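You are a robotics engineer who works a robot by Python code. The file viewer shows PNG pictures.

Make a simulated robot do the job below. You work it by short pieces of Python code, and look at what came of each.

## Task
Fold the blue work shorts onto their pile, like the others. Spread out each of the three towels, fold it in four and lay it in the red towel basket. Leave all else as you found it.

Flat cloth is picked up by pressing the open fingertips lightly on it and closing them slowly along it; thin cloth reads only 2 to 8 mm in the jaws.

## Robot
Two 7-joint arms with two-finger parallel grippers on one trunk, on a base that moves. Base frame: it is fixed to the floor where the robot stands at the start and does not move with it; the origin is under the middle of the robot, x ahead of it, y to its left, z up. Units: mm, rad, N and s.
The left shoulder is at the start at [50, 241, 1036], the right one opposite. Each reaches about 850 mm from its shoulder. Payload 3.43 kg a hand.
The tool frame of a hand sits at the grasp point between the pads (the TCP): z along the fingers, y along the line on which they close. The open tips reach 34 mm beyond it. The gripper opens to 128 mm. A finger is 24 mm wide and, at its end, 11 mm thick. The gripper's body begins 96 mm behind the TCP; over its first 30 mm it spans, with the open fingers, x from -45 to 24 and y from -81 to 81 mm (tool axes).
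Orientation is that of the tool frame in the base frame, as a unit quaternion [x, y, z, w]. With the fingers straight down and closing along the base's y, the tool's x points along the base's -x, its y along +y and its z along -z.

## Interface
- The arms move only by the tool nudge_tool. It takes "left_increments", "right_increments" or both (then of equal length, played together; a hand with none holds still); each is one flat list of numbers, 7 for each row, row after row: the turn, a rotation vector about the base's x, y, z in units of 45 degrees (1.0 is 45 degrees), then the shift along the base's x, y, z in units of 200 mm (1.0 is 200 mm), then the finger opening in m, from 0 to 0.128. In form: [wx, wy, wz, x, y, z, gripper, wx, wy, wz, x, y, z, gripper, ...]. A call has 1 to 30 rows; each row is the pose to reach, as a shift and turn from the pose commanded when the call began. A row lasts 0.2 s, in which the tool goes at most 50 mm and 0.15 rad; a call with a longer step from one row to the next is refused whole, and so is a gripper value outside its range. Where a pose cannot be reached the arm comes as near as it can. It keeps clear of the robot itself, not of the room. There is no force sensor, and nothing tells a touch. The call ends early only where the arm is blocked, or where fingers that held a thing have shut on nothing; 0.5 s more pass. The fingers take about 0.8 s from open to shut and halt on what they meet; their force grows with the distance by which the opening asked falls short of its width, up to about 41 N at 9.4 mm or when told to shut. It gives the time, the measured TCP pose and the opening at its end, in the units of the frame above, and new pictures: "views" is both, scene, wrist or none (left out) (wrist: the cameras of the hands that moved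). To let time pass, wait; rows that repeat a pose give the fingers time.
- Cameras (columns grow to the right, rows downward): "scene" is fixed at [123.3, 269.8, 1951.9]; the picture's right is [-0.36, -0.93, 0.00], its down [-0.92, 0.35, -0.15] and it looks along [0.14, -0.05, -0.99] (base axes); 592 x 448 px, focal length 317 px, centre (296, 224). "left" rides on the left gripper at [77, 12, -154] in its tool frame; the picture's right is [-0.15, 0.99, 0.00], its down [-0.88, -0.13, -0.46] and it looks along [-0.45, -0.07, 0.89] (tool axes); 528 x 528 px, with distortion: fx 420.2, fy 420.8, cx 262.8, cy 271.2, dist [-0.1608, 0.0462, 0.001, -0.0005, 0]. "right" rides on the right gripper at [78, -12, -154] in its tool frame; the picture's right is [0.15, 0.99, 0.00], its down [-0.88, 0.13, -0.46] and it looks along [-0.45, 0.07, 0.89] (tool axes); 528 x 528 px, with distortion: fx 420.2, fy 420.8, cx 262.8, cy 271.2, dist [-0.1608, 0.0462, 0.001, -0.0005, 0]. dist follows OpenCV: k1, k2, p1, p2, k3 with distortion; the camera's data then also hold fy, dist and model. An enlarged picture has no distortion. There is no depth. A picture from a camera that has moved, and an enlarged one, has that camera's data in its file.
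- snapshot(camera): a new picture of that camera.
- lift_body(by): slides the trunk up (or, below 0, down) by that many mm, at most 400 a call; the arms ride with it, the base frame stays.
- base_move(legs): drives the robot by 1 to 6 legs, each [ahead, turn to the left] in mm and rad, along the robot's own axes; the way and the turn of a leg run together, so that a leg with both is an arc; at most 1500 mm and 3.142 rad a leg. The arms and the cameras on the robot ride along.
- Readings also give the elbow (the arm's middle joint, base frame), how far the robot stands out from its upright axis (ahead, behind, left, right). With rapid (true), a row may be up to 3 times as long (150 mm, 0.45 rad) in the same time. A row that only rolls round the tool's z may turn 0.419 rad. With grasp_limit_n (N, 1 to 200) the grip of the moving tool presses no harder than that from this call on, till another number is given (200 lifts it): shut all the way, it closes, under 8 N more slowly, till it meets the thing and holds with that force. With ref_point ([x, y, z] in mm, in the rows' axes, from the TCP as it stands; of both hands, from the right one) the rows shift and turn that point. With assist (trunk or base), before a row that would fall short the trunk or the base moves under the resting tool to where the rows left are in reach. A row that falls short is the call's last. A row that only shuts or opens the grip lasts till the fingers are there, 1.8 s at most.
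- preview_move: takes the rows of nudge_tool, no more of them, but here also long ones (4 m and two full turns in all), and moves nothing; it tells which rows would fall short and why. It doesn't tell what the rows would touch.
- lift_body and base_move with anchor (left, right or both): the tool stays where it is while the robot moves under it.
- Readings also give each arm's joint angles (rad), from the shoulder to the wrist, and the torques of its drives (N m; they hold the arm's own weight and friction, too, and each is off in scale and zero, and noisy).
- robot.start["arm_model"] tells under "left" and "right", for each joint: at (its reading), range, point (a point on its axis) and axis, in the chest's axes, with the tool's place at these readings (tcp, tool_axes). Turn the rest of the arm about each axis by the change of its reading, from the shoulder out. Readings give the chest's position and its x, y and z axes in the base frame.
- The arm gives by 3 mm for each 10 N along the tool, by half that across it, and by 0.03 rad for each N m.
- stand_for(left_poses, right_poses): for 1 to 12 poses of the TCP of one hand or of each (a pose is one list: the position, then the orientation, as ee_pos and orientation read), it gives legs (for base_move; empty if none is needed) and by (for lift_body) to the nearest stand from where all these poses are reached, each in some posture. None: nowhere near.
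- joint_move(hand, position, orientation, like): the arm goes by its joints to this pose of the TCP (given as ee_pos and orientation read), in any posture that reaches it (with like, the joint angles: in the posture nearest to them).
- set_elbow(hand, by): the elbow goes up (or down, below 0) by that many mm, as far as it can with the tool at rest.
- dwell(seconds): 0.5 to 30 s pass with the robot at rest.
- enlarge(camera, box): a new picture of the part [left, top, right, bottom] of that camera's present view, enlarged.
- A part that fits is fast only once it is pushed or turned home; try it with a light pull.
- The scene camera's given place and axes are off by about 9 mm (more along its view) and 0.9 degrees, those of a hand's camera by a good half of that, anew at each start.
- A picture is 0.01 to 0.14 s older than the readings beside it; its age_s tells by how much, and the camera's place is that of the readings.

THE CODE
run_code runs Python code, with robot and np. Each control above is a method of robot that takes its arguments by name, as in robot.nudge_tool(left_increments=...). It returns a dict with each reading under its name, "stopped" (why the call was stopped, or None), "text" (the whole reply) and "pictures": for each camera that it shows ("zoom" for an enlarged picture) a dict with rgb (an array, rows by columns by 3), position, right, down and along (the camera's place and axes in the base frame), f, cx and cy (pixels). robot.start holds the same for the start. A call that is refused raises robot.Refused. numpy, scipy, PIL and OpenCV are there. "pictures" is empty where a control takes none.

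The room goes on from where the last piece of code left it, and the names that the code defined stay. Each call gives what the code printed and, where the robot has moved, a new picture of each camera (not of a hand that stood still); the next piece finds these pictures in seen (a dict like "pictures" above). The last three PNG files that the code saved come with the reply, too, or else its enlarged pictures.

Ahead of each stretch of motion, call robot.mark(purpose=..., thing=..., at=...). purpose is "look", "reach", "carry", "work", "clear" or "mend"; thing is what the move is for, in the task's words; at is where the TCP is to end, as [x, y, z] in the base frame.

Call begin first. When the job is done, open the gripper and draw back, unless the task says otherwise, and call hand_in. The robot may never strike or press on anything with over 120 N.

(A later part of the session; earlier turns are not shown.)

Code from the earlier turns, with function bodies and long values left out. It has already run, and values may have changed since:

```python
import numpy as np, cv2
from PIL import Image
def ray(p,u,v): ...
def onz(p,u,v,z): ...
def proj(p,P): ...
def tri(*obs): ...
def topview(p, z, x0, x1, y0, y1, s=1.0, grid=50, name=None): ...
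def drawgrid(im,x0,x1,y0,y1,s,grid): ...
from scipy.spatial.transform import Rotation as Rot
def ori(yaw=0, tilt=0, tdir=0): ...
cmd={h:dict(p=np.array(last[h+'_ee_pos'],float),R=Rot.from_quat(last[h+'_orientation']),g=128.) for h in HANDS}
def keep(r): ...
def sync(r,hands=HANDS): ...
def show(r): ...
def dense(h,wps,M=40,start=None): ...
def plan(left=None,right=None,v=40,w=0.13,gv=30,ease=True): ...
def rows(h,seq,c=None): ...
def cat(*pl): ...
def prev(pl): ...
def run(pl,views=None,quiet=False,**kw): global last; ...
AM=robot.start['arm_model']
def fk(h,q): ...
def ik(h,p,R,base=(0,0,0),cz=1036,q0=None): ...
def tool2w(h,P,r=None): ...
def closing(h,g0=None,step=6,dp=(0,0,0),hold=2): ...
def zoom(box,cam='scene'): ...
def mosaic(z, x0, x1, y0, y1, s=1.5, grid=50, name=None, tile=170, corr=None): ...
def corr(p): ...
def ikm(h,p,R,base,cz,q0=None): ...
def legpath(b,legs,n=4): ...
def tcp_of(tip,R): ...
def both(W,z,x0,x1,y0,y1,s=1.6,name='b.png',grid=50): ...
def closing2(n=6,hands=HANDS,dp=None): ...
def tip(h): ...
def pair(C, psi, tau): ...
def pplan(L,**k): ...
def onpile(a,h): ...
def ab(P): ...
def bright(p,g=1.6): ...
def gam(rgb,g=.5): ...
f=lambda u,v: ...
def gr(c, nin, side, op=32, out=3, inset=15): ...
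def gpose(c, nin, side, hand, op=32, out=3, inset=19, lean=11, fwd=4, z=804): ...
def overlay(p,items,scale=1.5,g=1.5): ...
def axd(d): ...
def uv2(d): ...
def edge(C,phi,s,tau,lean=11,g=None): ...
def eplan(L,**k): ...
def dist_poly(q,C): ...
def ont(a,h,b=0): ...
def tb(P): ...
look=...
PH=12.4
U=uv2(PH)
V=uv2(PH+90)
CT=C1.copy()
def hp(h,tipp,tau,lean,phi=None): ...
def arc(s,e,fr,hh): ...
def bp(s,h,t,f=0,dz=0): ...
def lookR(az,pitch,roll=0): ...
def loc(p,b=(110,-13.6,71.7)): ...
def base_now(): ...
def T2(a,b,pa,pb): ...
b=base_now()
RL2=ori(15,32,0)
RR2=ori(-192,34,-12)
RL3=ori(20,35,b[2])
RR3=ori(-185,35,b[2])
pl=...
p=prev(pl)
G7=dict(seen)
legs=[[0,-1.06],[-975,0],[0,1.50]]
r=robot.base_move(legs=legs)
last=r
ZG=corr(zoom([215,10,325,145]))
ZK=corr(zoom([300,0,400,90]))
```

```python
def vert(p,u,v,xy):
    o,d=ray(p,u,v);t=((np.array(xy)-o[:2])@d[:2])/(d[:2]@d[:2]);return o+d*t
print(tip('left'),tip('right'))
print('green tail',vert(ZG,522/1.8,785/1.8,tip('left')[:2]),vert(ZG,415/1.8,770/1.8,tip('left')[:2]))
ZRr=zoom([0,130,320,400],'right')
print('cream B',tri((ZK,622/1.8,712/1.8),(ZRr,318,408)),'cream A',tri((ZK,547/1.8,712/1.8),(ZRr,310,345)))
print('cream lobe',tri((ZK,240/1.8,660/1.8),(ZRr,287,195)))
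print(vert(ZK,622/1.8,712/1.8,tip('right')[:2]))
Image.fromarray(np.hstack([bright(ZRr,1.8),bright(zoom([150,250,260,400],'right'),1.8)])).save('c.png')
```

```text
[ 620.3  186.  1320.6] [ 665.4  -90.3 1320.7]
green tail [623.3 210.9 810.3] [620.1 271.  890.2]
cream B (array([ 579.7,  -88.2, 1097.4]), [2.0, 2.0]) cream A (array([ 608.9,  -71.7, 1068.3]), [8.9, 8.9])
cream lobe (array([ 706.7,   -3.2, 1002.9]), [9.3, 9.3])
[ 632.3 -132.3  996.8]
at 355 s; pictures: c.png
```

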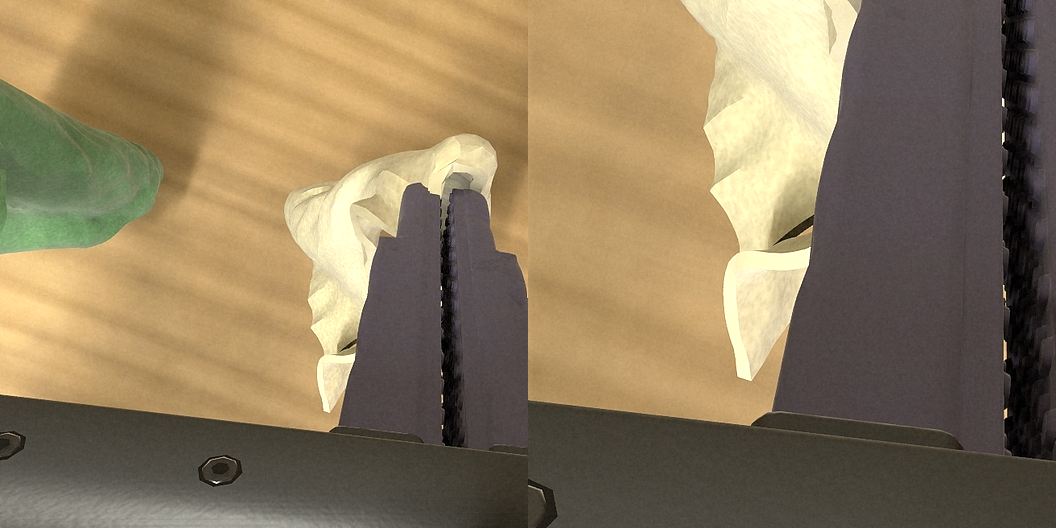

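```python
import inspect
from PIL import Image
s=robot.snapshot(camera='scene'); l=robot.snapshot(camera='left'); r_=robot.snapshot(camera='right')
Image.fromarray(s['pictures']['scene']['rgb']).resize((1184,896),Image.LANCZOS).save('a.png')
Image.fromarray(l['pictures']['left']['rgb']).save('b.png')
Image.fromarray(r_['pictures']['right']['rgb']).save('c.png')
print(last['text'])
```

```text
t: 348.7
left_ee_pos: [600.9, 182.8, 1348.3]
left_orientation: [-0.354, 0.885, -0.066, 0.297]
left_grip_width: 3.6
left_joint angles: [2.239, 0.529, -1.412, 1.541, -1.532, 1.756, -1.524]
left_joint torques: [11.54, -0.75, 4.14, -2.43, -0.36, -0.47, -0.08]
left_elbow: [321.0, 381.0, 1396.0]
right_ee_pos: [646.2, -93.6, 1348.5]
right_orientation: [0.941, 0.153, 0.301, -0.002]
right_grip_width: 2.6
right_joint angles: [2.417, 0.532, -1.669, 1.532, -1.367, 1.599, 0.833]
right_joint torques: [10.73, -1.52, 5.05, -3.17, -0.45, -0.19, 0.05]
right_elbow: [413.0, -376.0, 1428.0]
trunk travel left (down, up): [-392.0, 9.0]
robot x, y, heading: [122.2, -37.4, 0.159]
stands out: [540.0, 280.0, 450.0, 450.0]
chest position: [119.8, -36.8, 1221.1]
chest axes: [[0.9871, 0.1599, -0.0001], [-0.1599, 0.9871, -0.0001], [0.0001, 0.0001, 1.0]]
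at 356 s; pictures: a.png, b.png, c.png
```

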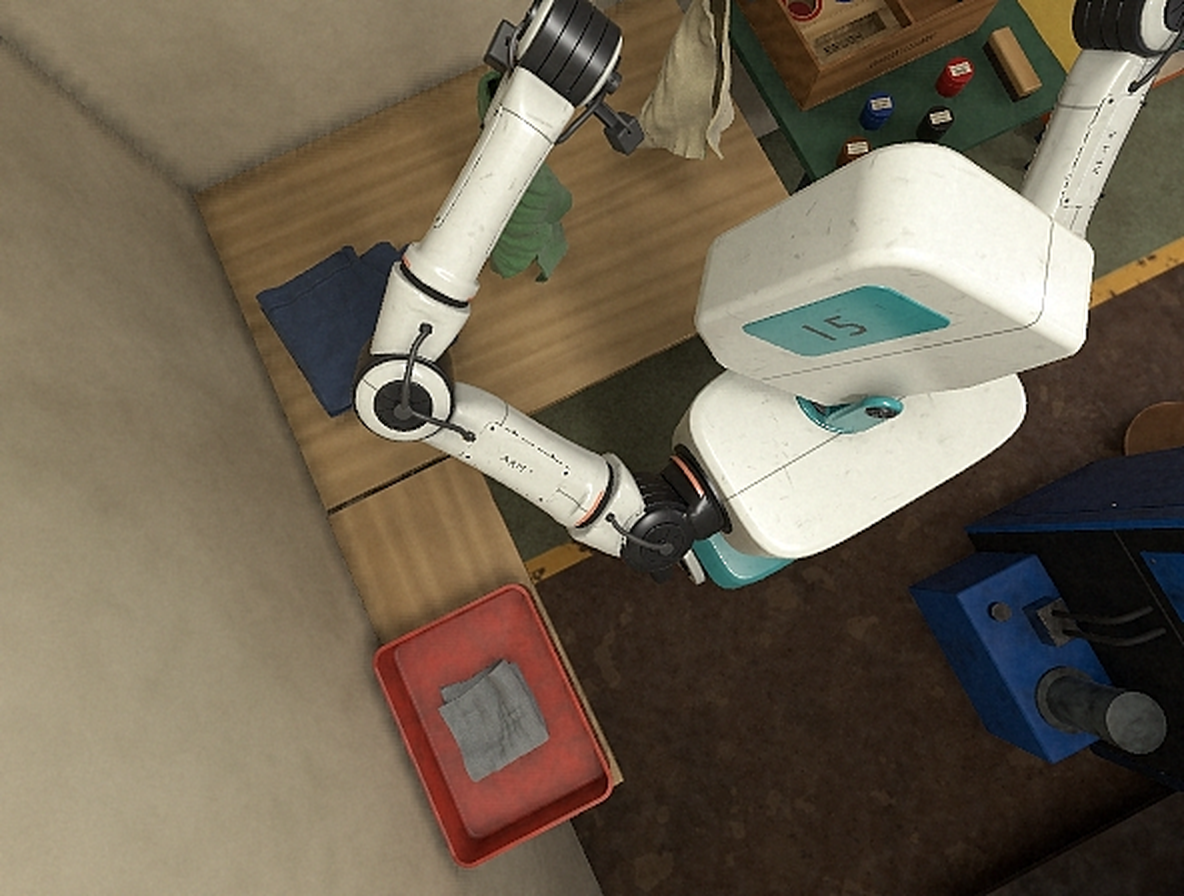

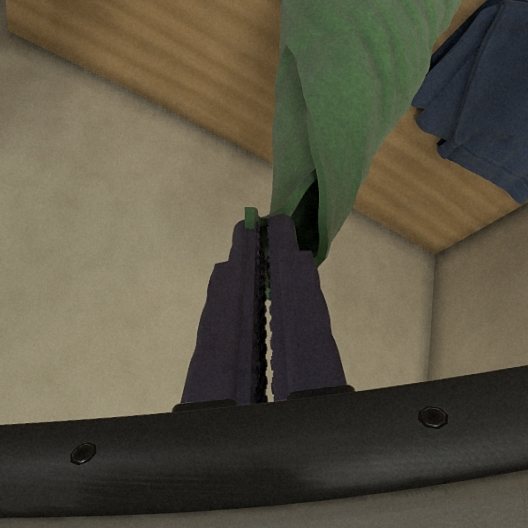

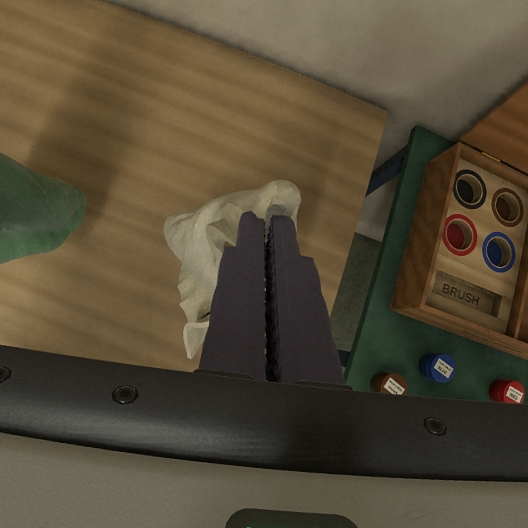

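```python
z1=zoom([220,0,380,160]); z2=zoom([230,0,500,270],'left'); z3=zoom([0,120,320,400],'right')
Image.fromarray(bright(z1,1.4)).save('a.png');Image.fromarray(bright(z2,1.6)).save('b.png');Image.fromarray(bright(z3,1.6)).save('c.png')
print(z1['rgb'].shape,z2['rgb'].shape,z3['rgb'].shape)
print(CT,U,V,PH)
```

```text
(448, 592, 3) (528, 528, 3) (528, 528, 3)
[666. 132. 802.] [1.  0.2 0. ] [-0.2  1.   0. ] 12.4
at 356 s; pictures: a.png, b.png, c.png
```

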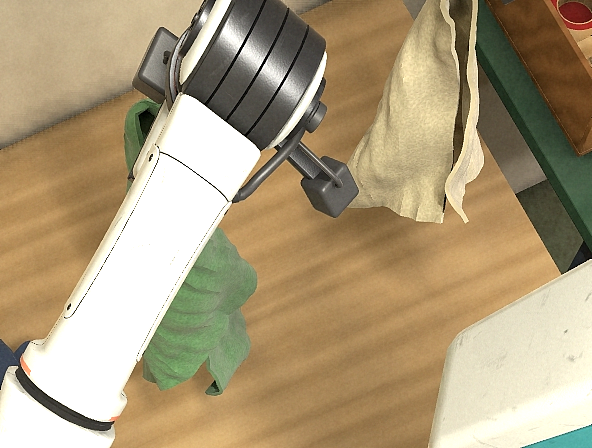

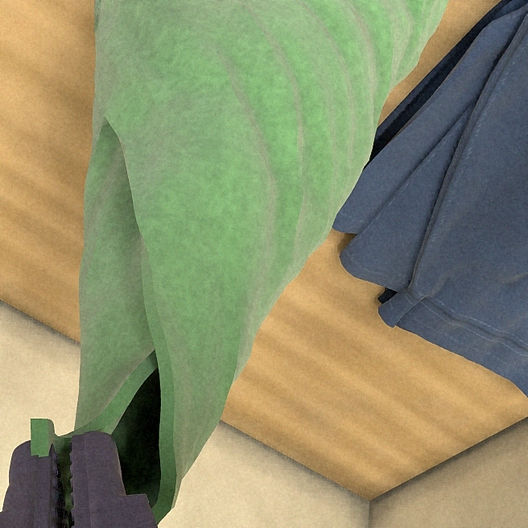

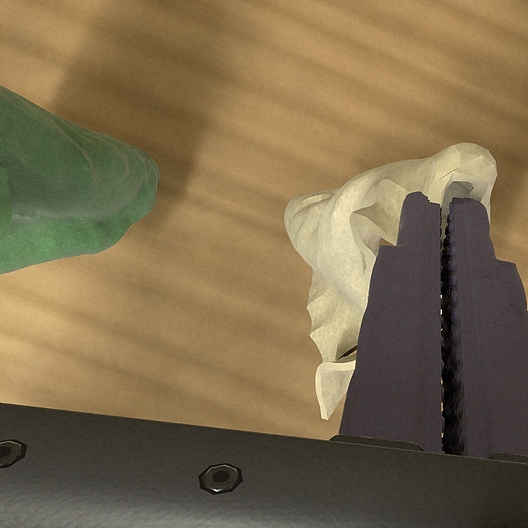

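```python
z1=zoom([232,70,302,150]); z3=zoom([0,130,130,280],'right'); z2=zoom([270,0,470,120],'left')
Image.fromarray(cv2.resize(bright(z1,1.8),None,fx=1.5,fy=1.5,interpolation=cv2.INTER_CUBIC)).save('a.png');Image.fromarray(cv2.resize(bright(z3,2.2),None,fx=1.5,fy=1.5,interpolation=cv2.INTER_CUBIC)).save('b.png');Image.fromarray(cv2.resize(bright(z2,1.8),None,fx=1.5,fy=1.5,interpolation=cv2.INTER_CUBIC)).save('c.png')
for z in (1300,1200,1100,1000,900,820):
    print(z,proj(z3,[622,205,z])*1.5,proj(corr(z1),[622,205,z])*1.5,proj(z2,[622,205,z])*1.5)
print(z3['position'],z2['position'])
```

```text
1300 [[-1807.9  -363.8]] [[ 290.3 -138.4]] [[111.6 939.4]]
1200 [[-804.6  107. ]] [[343.4  82.8]] [[226.3 506.9]]
1100 [[-321.3  333.7]] [[385.  256.3]] [[305.7 207.1]]
1000 [[-36.9 467.2]] [[418.6 396. ]] [[364.  -12.8]]
900 [[150.4 555.1]] [[446.1 510.9]] [[ 408.6 -181.1]]
820 [[259.7 606.4]] [[464.9 589.1]] [[ 437.4 -289.7]]
[ 615.7  -75.  1516.2] [ 461.8  125.2 1432.4]
at 356 s; pictures: a.png, b.png, c.png
```

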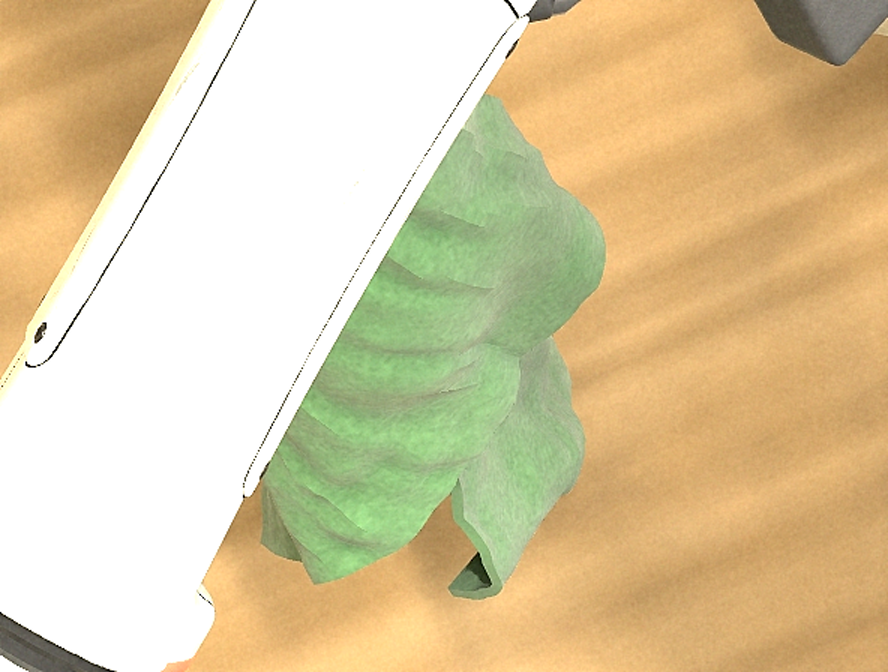

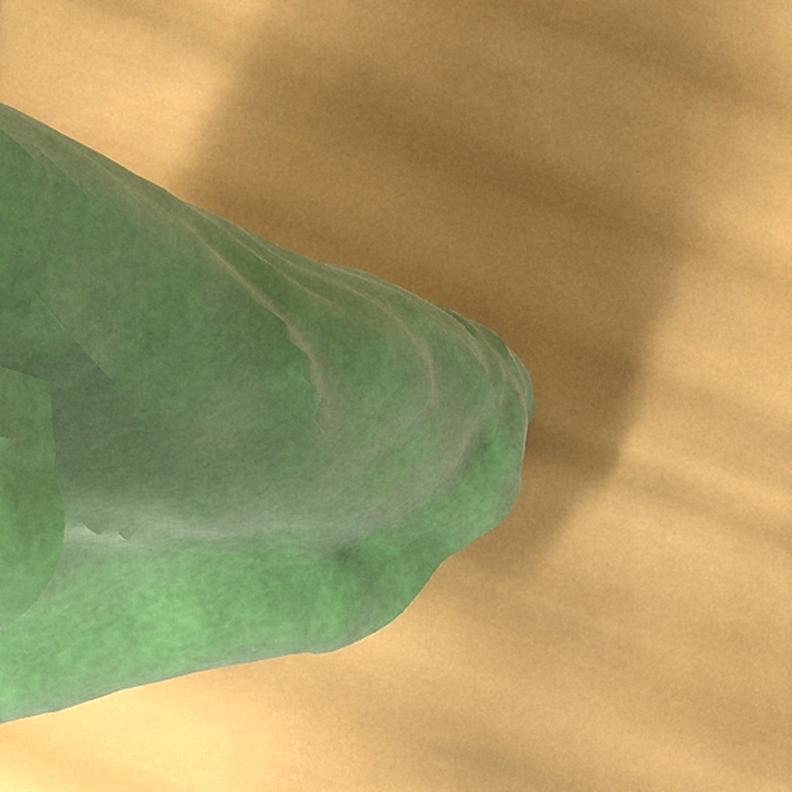

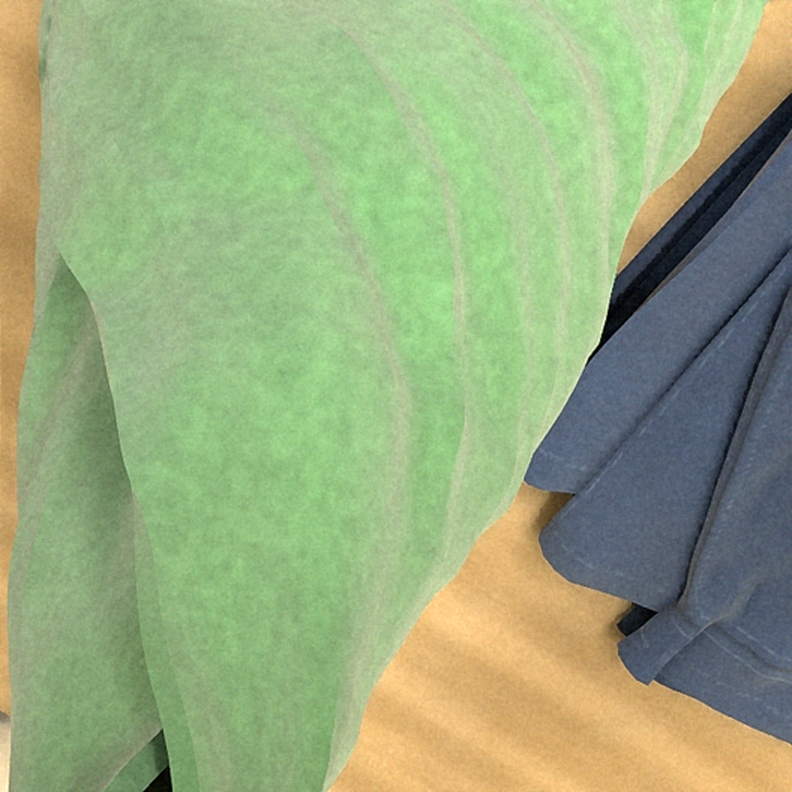

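```python
def W(t,yaw,tilt,td,g=None):
    R=ori(yaw,tilt,td);return (tcp_of(t,R),R,g)
wp=[W((760,186,1345),75,40,0),W((870,186,1340),103,46,-8),W((868,188,1270),103,46,-12),W((820,202,1170),103,44,-15),W((720,230,1050),103,42,-15),W((590,265,920),103,40,-15),W((468,298,826),103,40,-15)]
pl=plan(left=wp,v=36)
p=prev(pl)
b=base_now()
for w in wp:
    q,e=ikm('left',w[0],w[1],b,1221);print(q.round(2),round(e,1))
print(AM['left']['range'])
```

```text
rows 29 left hand would fall short: row 8, 9, 10 (row 8: the arm is stretched; short by 18.0 mm and 0.07 rad; another posture of the arm reaches the last pose; with assist the robot looks for a place from which the rows are in reach)
[ 2.1  0.3 -1.4  0.9 -1.6  1.5 -1.3] 0.0
[ 2.1 -0.1 -1.4  0.1 -1.6  1.2 -1.3] 10.5
[ 1.9  0.2 -1.4  0.6 -1.6  1.2 -1.1] 0.0
[ 1.8  0.5 -1.4  1.2 -1.7  1.1 -0.8] 0.0
[ 1.6  0.9 -1.5  1.8 -1.9  1.  -0.5] 0.0
[ 1.3  1.2 -1.6  2.2 -2.3  0.8 -0.3] 0.0
[ 0.1  1.5 -0.8  2.3 -2.8  0.6 -0.1] 0.0
[[-1.15192, 2.96706], [-0.40143, 2.56563], [-2.56563, 2.56563], [0.03491, 2.51327], [-2.86234, 2.86234], [-2.00713, 2.00713], [-3.00197, 3.00197]]
at 356 s; pictures: scene
```

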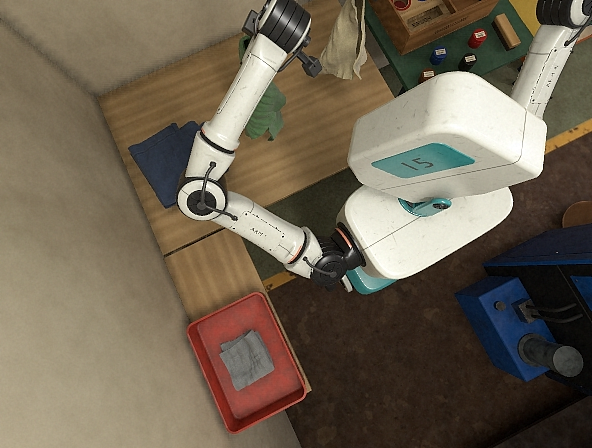

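```python
wp=[W((750,186,1345),75,42,0),W((858,186,1340),103,52,-6),W((860,188,1270),103,50,-10),W((815,202,1170),103,45,-15),W((718,230,1050),103,40,-15),W((590,265,920),103,34,-15),W((470,298,826),103,28,-15)]
pl=plan(left=wp,v=36)
p=prev(pl)
if 'every row' in p['text']:
    robot.mark(purpose='carry',thing='green towel',at=[float(x) for x in wp[-1][0]])
    r=run(pl,views='both')
    m=look(420,1000,-200,420,1.5)
```

```text
rows 29 every row is in reach
t 362.7 stopped None
  left [453.9 302.1 855.5] err [-0.7 -0.  -0.5] rot 0.002 grip 3.6 q [1.17, 1.4, -1.78, 2.27, -2.4, 0.78, -0.32] elb [147.0, 518.0, 1189.0]
  right [ 646.4  -93.8 1348.3] err [ 0.2 -0.2 -0.2] rot 0.000 grip 2.6 q [2.42, 0.53, -1.67, 1.53, -1.37, 1.6, 0.83] elb [413.0, -376.0, 1428.0]
at 363 s; pictures: scene, left, a.png
```

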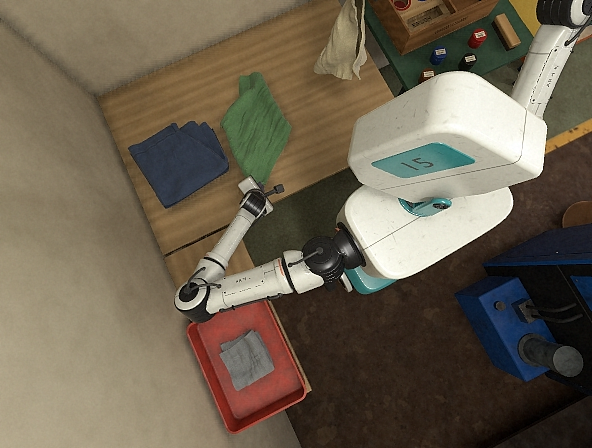

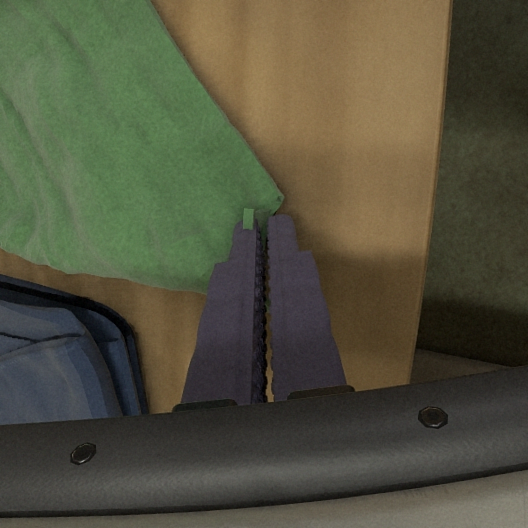

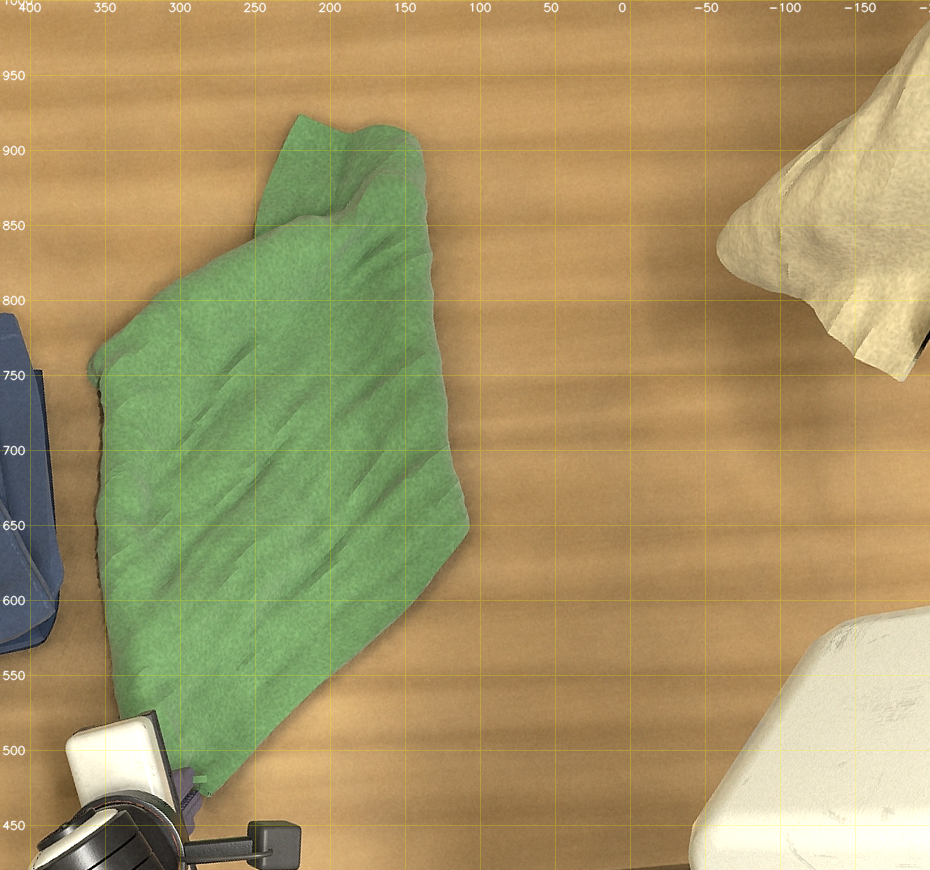

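```python
z1=zoom([130,0,330,260],'left'); z2=zoom([0,200,260,340],'left')
Image.fromarray(cv2.resize(bright(z1,1.8),None,fx=1.6,fy=1.6,interpolation=cv2.INTER_CUBIC)).save('b.png');Image.fromarray(cv2.resize(bright(z2,1.8),None,fx=1.6,fy=1.6,interpolation=cv2.INTER_CUBIC)).save('c.png')
m=look(440,950,70,400,2.4,tile=90)
```

```text
at 363 s; pictures: b.png, c.png, a.png
```

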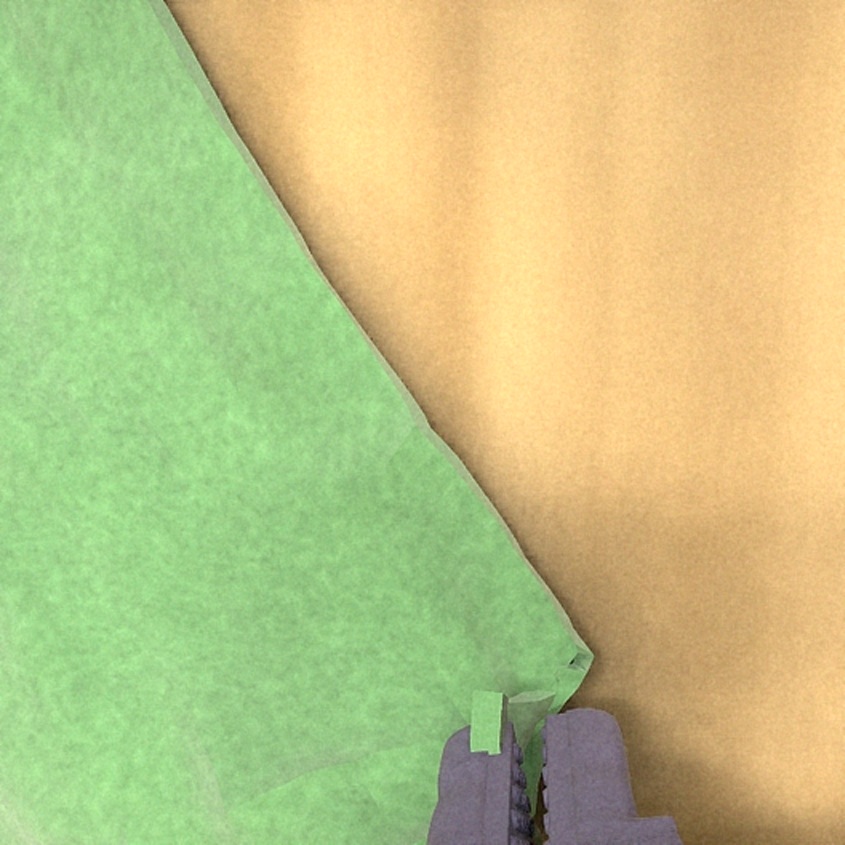

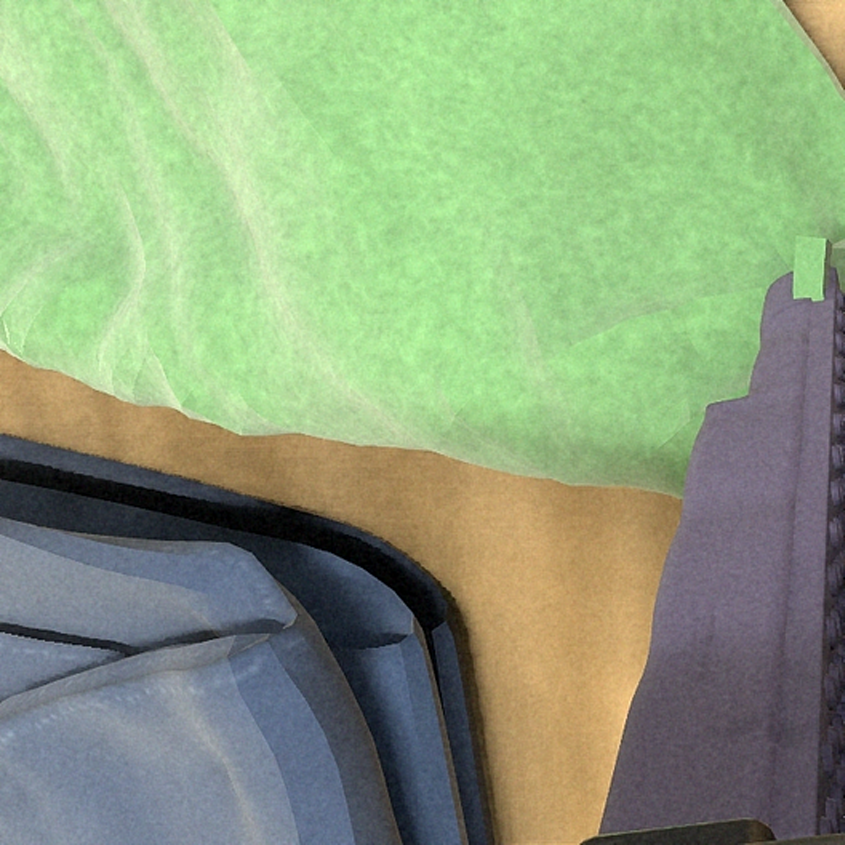

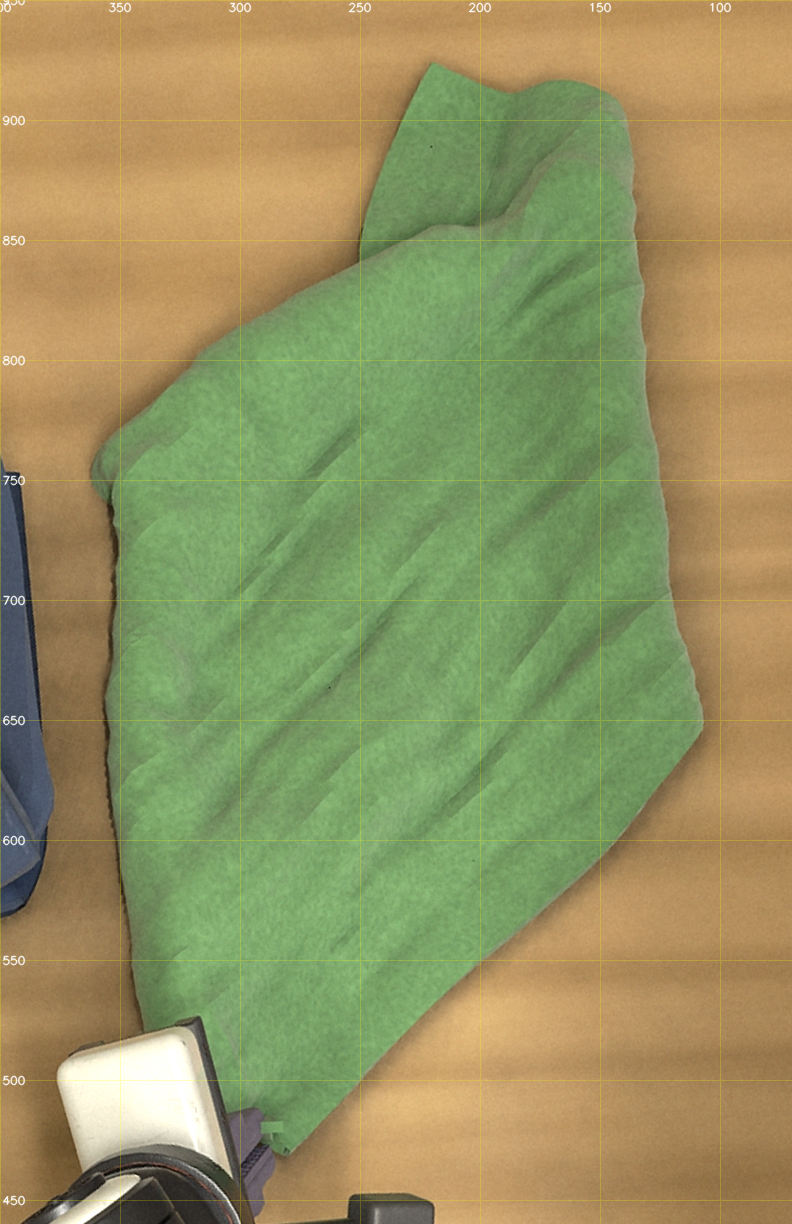

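```python
b=base_now()
for t,yw,tl,td in [((520,60,1090),160,75,-20),((610,10,1085),160,75,-20),((610,10,1085),160,88,-20),((610,10,1085),170,80,-10),((630,60,1085),170,80,-10),((630,60,1085),150,80,-30)]:
    w=W(t,yw,tl,td);q,e=ikm('left',w[0],w[1],b,1221,q0=[1.3,1.2,-1.6,2.1,-2.,0.8,0.5]);print(t,yw,tl,q.round(2),round(e,1))
for t,yw,tl,td in [((700,-20,1321),-175,35,9),((720,20,1321),-180,38,20),((700,-150,1150),-90,42,0)]:
    w=W(t,yw,tl,td);q,e=ikm('right',w[0],w[1],b,1221);print(t,yw,tl,q.round(2),round(e,1))
print(cmd['right']['R'].as_matrix().round(2),tip('right'))
z1=zoom([300,0,390,90]);Image.fromarray(cv2.resize(bright(z1,1.3),None,fx=1.6,fy=1.6,interpolation=cv2.INTER_CUBIC)).save('a.png')
z3=zoom([140,160,330,370],'right');Image.fromarray(cv2.resize(bright(z3,1.5),None,fx=1.6,fy=1.6,interpolation=cv2.INTER_CUBIC)).save('b.png')
```

```text
(520, 60, 1090) 160 75 [-0.4 -0.3 -0.4  2.5 -2.8  0.8 -0.7] 69.8
(610, 10, 1085) 160 75 [ 2.5 -0.3 -2.5  2.4 -2.8  1.2  3. ] 22.0
(610, 10, 1085) 160 88 [ 1.2  0.6 -1.8  2.3 -0.5 -1.3 -1.5] 0.0
(610, 10, 1085) 170 80 [ 2.3 -0.2 -2.4  2.3 -2.8  1.5  2.7] 0.0
(630, 60, 1085) 170 80 [ 2.3 -0.1 -2.5  2.3 -2.8  1.4  2.8] 16.6
(630, 60, 1085) 150 80 [ 0.4  0.6 -0.7  2.3 -2.8  0.8  0.5] 0.0
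(700, -20, 1321) -175 35 [ 2.4  0.3 -1.7  1.2 -1.4  1.6  1. ] 0.0
(720, 20, 1321) -180 38 [ 2.3  0.2 -1.7  1.2 -1.4  1.4  1.1] 0.0
(700, -150, 1150) -90 42 [ 2.3  0.8 -2.   2.  -1.8  1.3 -0.1] 0.0
[[ 0.8  0.3  0.6]
 [ 0.3 -0.9  0.1]
 [ 0.6  0.1 -0.8]] [ 665.4  -90.3 1320.7]
at 363 s; pictures: a.png, b.png
```

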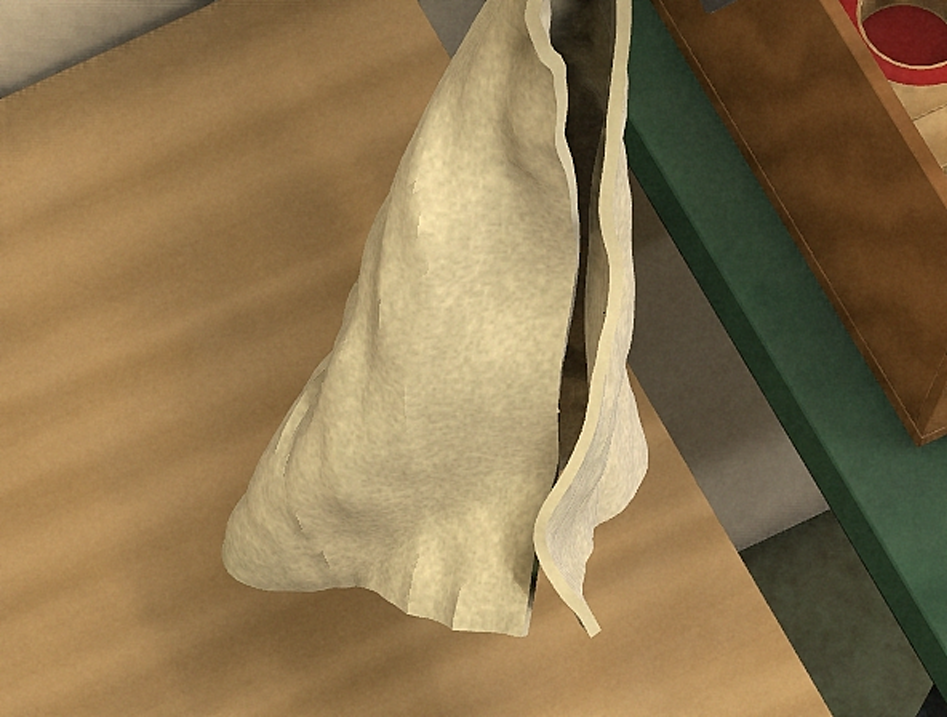

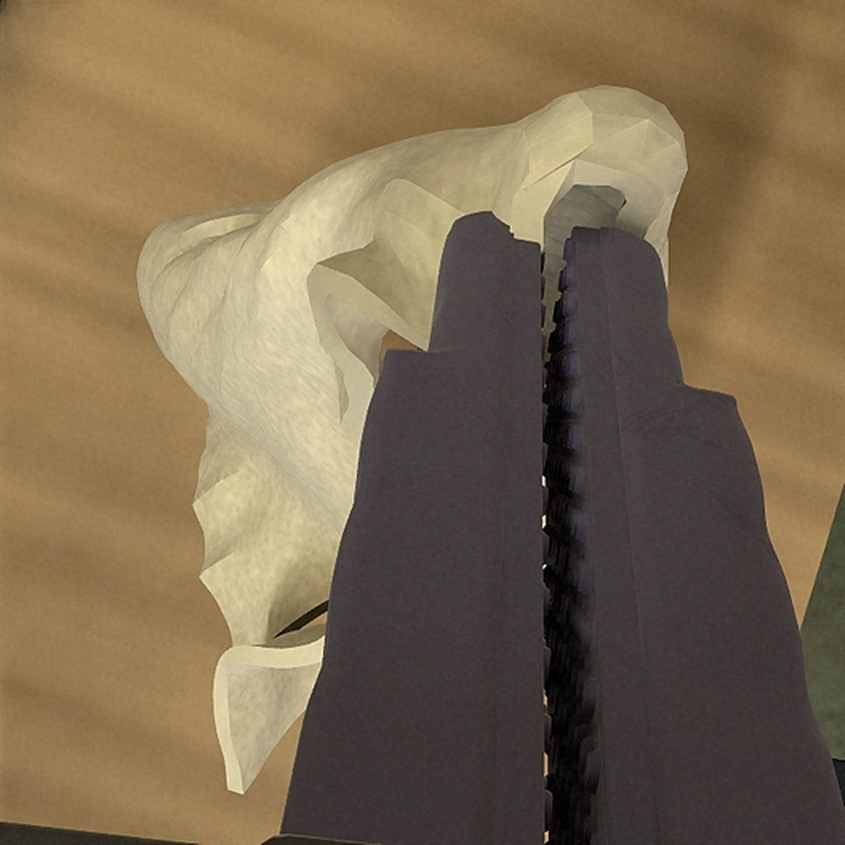

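```python
import io,contextlib
def ok(pl):
    with contextlib.redirect_stdout(io.StringIO()):
        p=prev(pl)
    return p['text']
rel=[W((468,298,828),103,28,-15,24),W((452,302,846),103,28,-15,30),W((470,296,910),108,32,-18,34)]
for G,td,tl in [((680,0,1100),-45,65),((720,0,1100),-40,65),((700,-30,1100),-45,70),((720,-30,1100),-35,62),((680,-40,1100),-55,70),((740,0,1100),-50,72)]:
    d=np.r_[uv2(td)[:2]*np.sin(np.radians(tl)),-np.cos(np.radians(tl))]
    wp=rel+[W(np.array(G)-d*130+[0,60,-40],150+td,tl-8,td,34),W(np.array(G)-d*90,180+td,tl,td,34),W(G,180+td,tl,td,34)]
    pl=plan(left=wp)
    q=np.array(last['left_joint angles']);Q=[]
    for s in pl['left']:
        q,e=ik('left',s[0],s[1],b,1221,q);Q.append(np.r_[q,e])
    print(G,td,tl,ok(pl)[:150],Q[-6].round(2),Q[-1].round(2))
```

```text
(680, 0, 1100) -45 65 every row is in reach [ 1.5  1.1 -1.4  2.2 -1.7  0.7  0.   0. ] [ 1.4  0.7 -1.4  1.9 -2.1  0.6  0.5  0. ]
(720, 0, 1100) -40 65 every row is in reach [ 1.5  0.9 -1.4  2.1 -1.9  0.7  0.2  0. ] [ 1.4  0.6 -1.4  1.8 -2.2  0.7  0.6  0. ]
(700, -30, 1100) -45 70 every row is in reach [ 1.4  1.  -1.4  2.1 -1.9  0.6  0.1  0. ] [ 1.3  0.6 -1.3  1.9 -2.3  0.6  0.5  0. ]
(720, -30, 1100) -35 62 every row is in reach [ 1.5  0.8 -1.3  2.1 -2.1  0.9  0.5  0. ] [ 1.4  0.5 -1.3  1.8 -2.4  0.9  0.8  0. ]
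(680, -40, 1100) -55 70 every row is in reach [ 1.5  1.  -1.4  2.  -1.4  0.5 -0.5  0. ] [ 1.4  0.6 -1.5  1.8 -1.8  0.4  0.2  0. ]
(740, 0, 1100) -50 72 every row is in reach [ 1.4  1.  -1.4  1.9 -1.3  0.5 -0.6  0. ] [ 1.5  0.6 -1.6  1.6 -1.6  0.3 -0.   0. ]
at 363 s; pictures: scene
```

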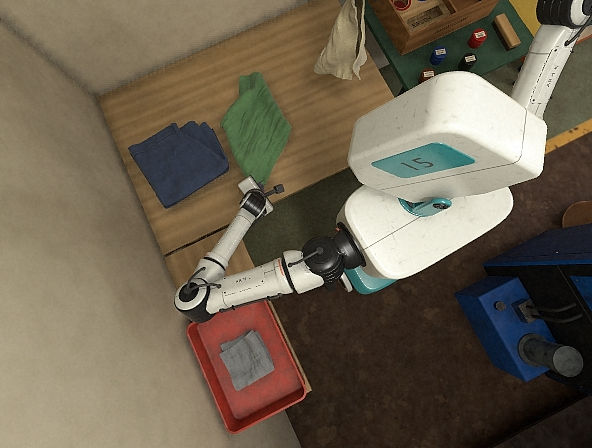

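```python
rel=[W((469,298,826),103,28,-15,24),W((452,302,846),103,28,-15,30),W((470,290,915),110,33,-20,34)]
pl=plan(left=rel,v=30,gv=12)
robot.mark(purpose='clear',thing='green towel',at=[float(x) for x in rel[-1][0]])
r=run(pl,views='both')
```

```text
t 364.9 stopped None
  left [452.2 296.3 943.7] err [-0.4 -0.   0.2] rot 0.005 grip 33.7 q [1.28, 1.56, -1.62, 2.42, -2.12, 0.83, -0.36] elb [101.0, 518.0, 1214.0]
  right [ 646.3  -93.7 1348.3] err [ 0.1 -0.1 -0.2] rot 0.000 grip 2.6 q [2.42, 0.53, -1.67, 1.53, -1.37, 1.6, 0.83] elb [413.0, -376.0, 1428.0]
at 365 s; pictures: scene, left
```

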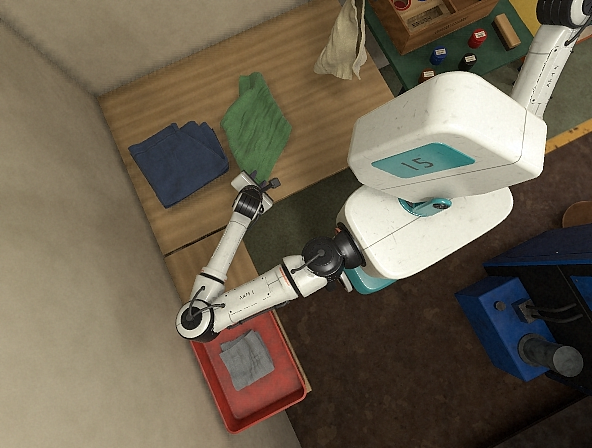

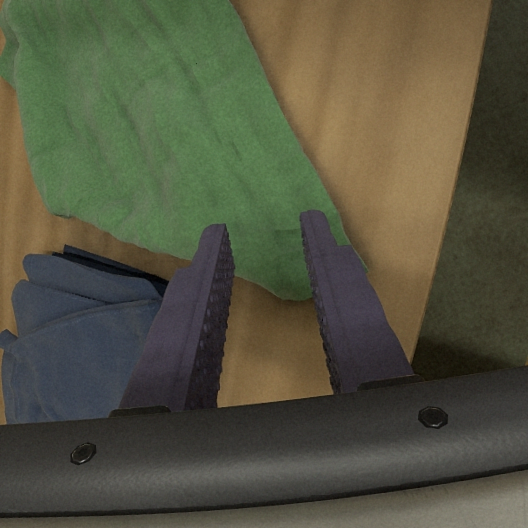

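```python
G=np.array([660,-20,1100.]);td=-38;tl=65
d=np.r_[uv2(td)[:2]*np.sin(np.radians(tl)),-np.cos(np.radians(tl))]
Rr=Rot.from_euler('z',-38,degrees=True)*cmd['right']['R']
Rr=ori(-200,35,-10)
Rm=ori(-181,35,0)
wl=[W((520,200,1040),128,48,-30,34),W(G-d*75,180+td,tl,td,34)]
wr=[(tcp_of((696,-82,1321),Rm),Rm,None),(tcp_of((727,-72,1321),Rr),Rr,None)]
pl=plan(left=wl,right=wr,v=32,w=0.09)
t=ok(pl);print(t,len(pl['left']))
if 'every row' in t:
    robot.mark(purpose='reach',thing='cream towel',at=[float(x) for x in wl[-1][0]])
    r=run(pl,views='both')
```

```text
every row is in reach 13
t 367.9 stopped None
  left [ 582.    40.2 1146. ] err [-0.2 -0.6 -0.1] rot 0.008 grip 33.7 q [1.49, 0.81, -1.38, 2.3, -2.35, 0.87, 0.93] elb [321.0, 454.0, 1204.0]
  right [ 707.9  -68.6 1348.5] err [ 0.1  0.  -0.4] rot 0.004 grip 2.6 q [2.38, 0.24, -1.79, 1.13, -1.43, 1.66, 1.31] elb [429.0, -286.0, 1435.0]
at 368 s; pictures: scene, right, left
```

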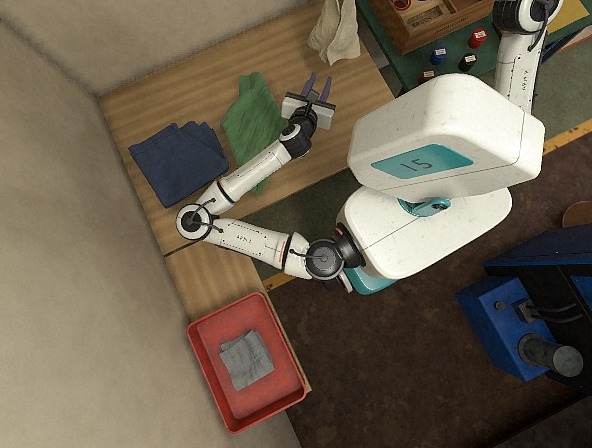

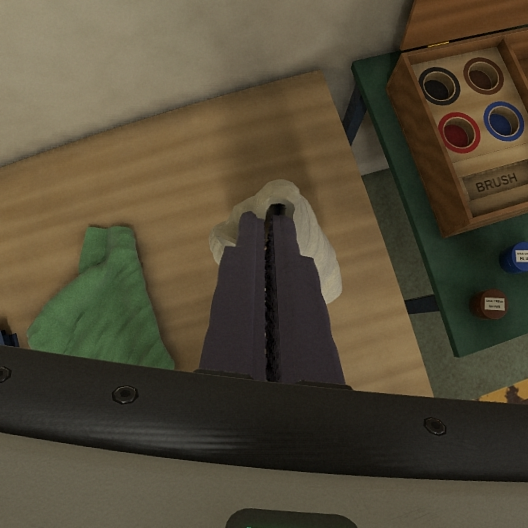

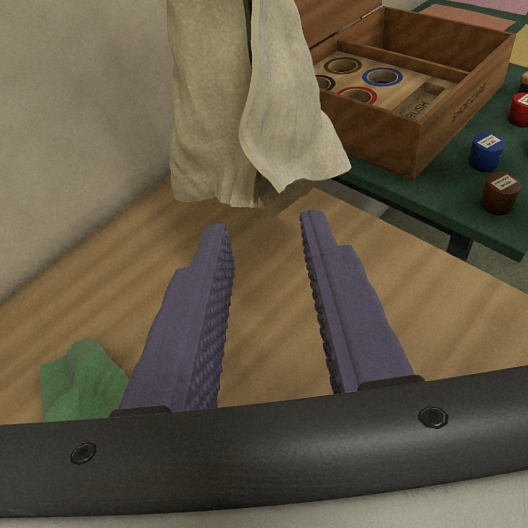

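```python
zs=zoom([295,0,375,80]);Image.fromarray(cv2.resize(bright(zs,1.3),None,fx=1.6,fy=1.6,interpolation=cv2.INTER_CUBIC)).save('a.png')
zl=zoom([140,0,380,240],'left');Image.fromarray(cv2.resize(bright(zl,1.6),None,fx=1.7,fy=1.7,interpolation=cv2.INTER_CUBIC)).save('b.png')
zr=zoom([190,160,360,330],'right');Image.fromarray(cv2.resize(bright(zr,1.5),None,fx=1.5,fy=1.5,interpolation=cv2.INTER_CUBIC)).save('c.png')
```

```text
at 370 s; pictures: a.png, b.png, c.png
```

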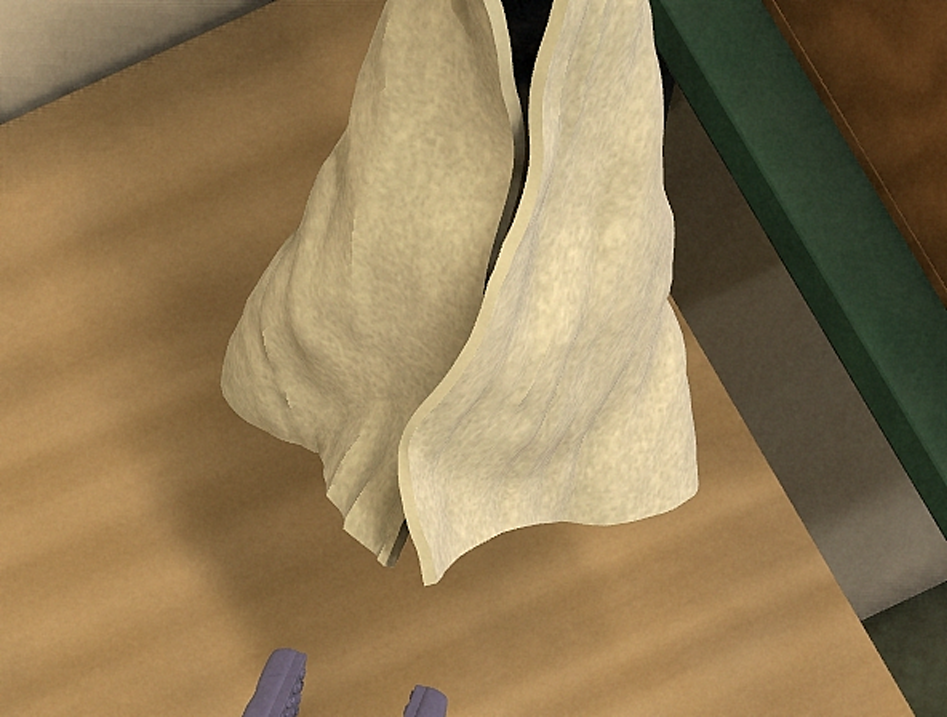

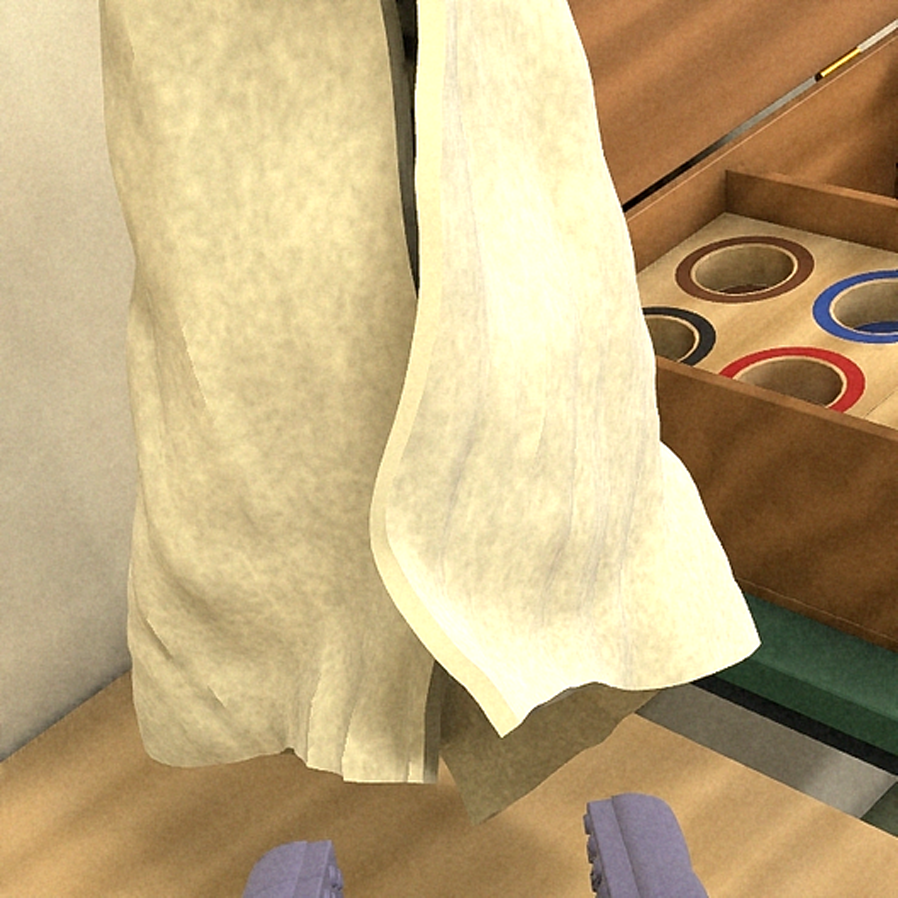

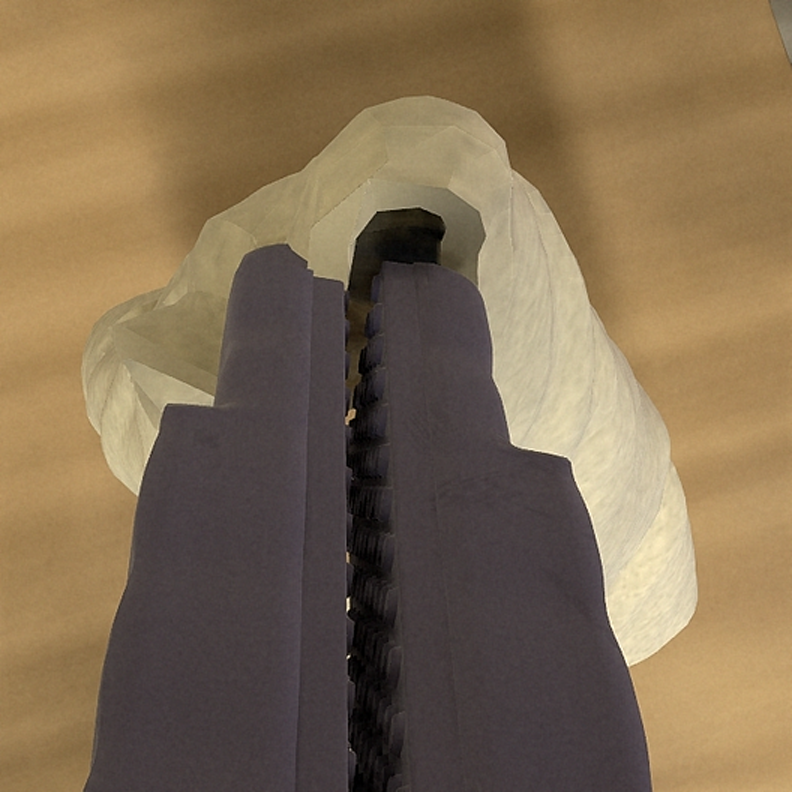

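```python
cs=corr(zs)
F={}
for n,(a,b_),(c,e) in [('B',(428,585),(503,737)),('bend',(400,450),(372,530)),('A',(390,567),(430,782)),('lobe',(697,492),(760,642)),('notch',(530,521),(596,684)),('Aw',(344,529),(343,779))]:
    X,res=tri((cs,a/1.6,b_/1.6),(zl,c/1.7,e/1.7));F[n]=X;print(n,X.round(0),res,'local',cmd['left']['R'].inv().apply(X-tip('left')).round(0), 'dist K',np.linalg.norm(X-tip('right')).round(0))
# check scene calibration with the left fingertips
for s,(a,b_) in ((-1,(288,650)),(1,(428,688))):
    P=tip('left')+cmd['left']['R'].apply([12,s*22,0]);print(P,proj(cs,P)*1.6,(a,b_))
o,dd=ray(zl,478/1.7,822/1.7)
for z in (1000,960,920,880): print(o+dd*(z-o[2])/dd[2])
```

```text
B [ 648.  -23. 1105.] [0.2, 0.2] local [ 1.  9. 66.] dist K 235.0
bend [ 673.  -20. 1140.] [0.1, 0.1] local [40. -8. 67.] dist K 196.0
A [ 678.  -24. 1074.] [0.0, 0.0] local [-17.  -8. 102.] dist K 257.0
lobe [ 705. -159. 1012.] [0.2, 0.2] local [-29.  82. 222.] dist K 322.0
notch [ 687.  -80. 1058.] [0.3, 0.3] local [-13.  31. 146.] dist K 266.0
Aw [ 705.  -18. 1062.] [0.2, 0.2] local [-20. -29. 122.] dist K 265.0
[ 624.    36.1 1142.6] [[292.  636.9]] (288, 650)
[ 596.9    1.4 1142.6] [[428.2 673.9]] (428, 688)
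[ 723.2  -64.9 1000. ]
[756.4 -87.8 960. ]
[ 789.6 -110.7  920. ]
[ 822.9 -133.5  880. ]
at 370 s; pictures: none, as the robot has not moved
```

```python
R0l=cmd['left']['R'];t0=tip('left')
Rg=R0l*Rot.from_euler('z',-15,degrees=True)
tg=t0+R0l.apply([16,5,92])
wl=[(tcp_of(t0+R0l.apply([14,5,45]),Rg),Rg,34),(tcp_of(tg,Rg),Rg,34)]
pl=plan(left=wl,v=25)
robot.mark(purpose='reach',thing='cream towel',at=[float(x) for x in wl[-1][0]])
r=run(pl,views='both')
zl=zoom([170,100,370,300],'left');Image.fromarray(cv2.resize(bright(zl,1.3),None,fx=1.5,fy=1.5,interpolation=cv2.INTER_CUBIC)).save('b.png')
zs=zoom([295,20,365,90]);Image.fromarray(cv2.resize(bright(zs,1.3),None,fx=1.5,fy=1.5,interpolation=cv2.INTER_CUBIC)).save('a.png')
```

```text
t 371.6 stopped None
  left [ 650.6  -18.5 1121.5] err [ 0.5  0.1 -0.2] rot 0.003 grip 33.7 q [1.39, 0.53, -1.37, 1.99, -2.43, 0.85, 1.12] elb [378.0, 391.0, 1175.0]
  right [ 707.7  -68.6 1348.9] err [-0.1  0.   0. ] rot 0.005 grip 2.6 q [2.37, 0.24, -1.79, 1.13, -1.43, 1.66, 1.31] elb [429.0, -287.0, 1437.0]
at 372 s; pictures: scene, left, b.png, a.png
```

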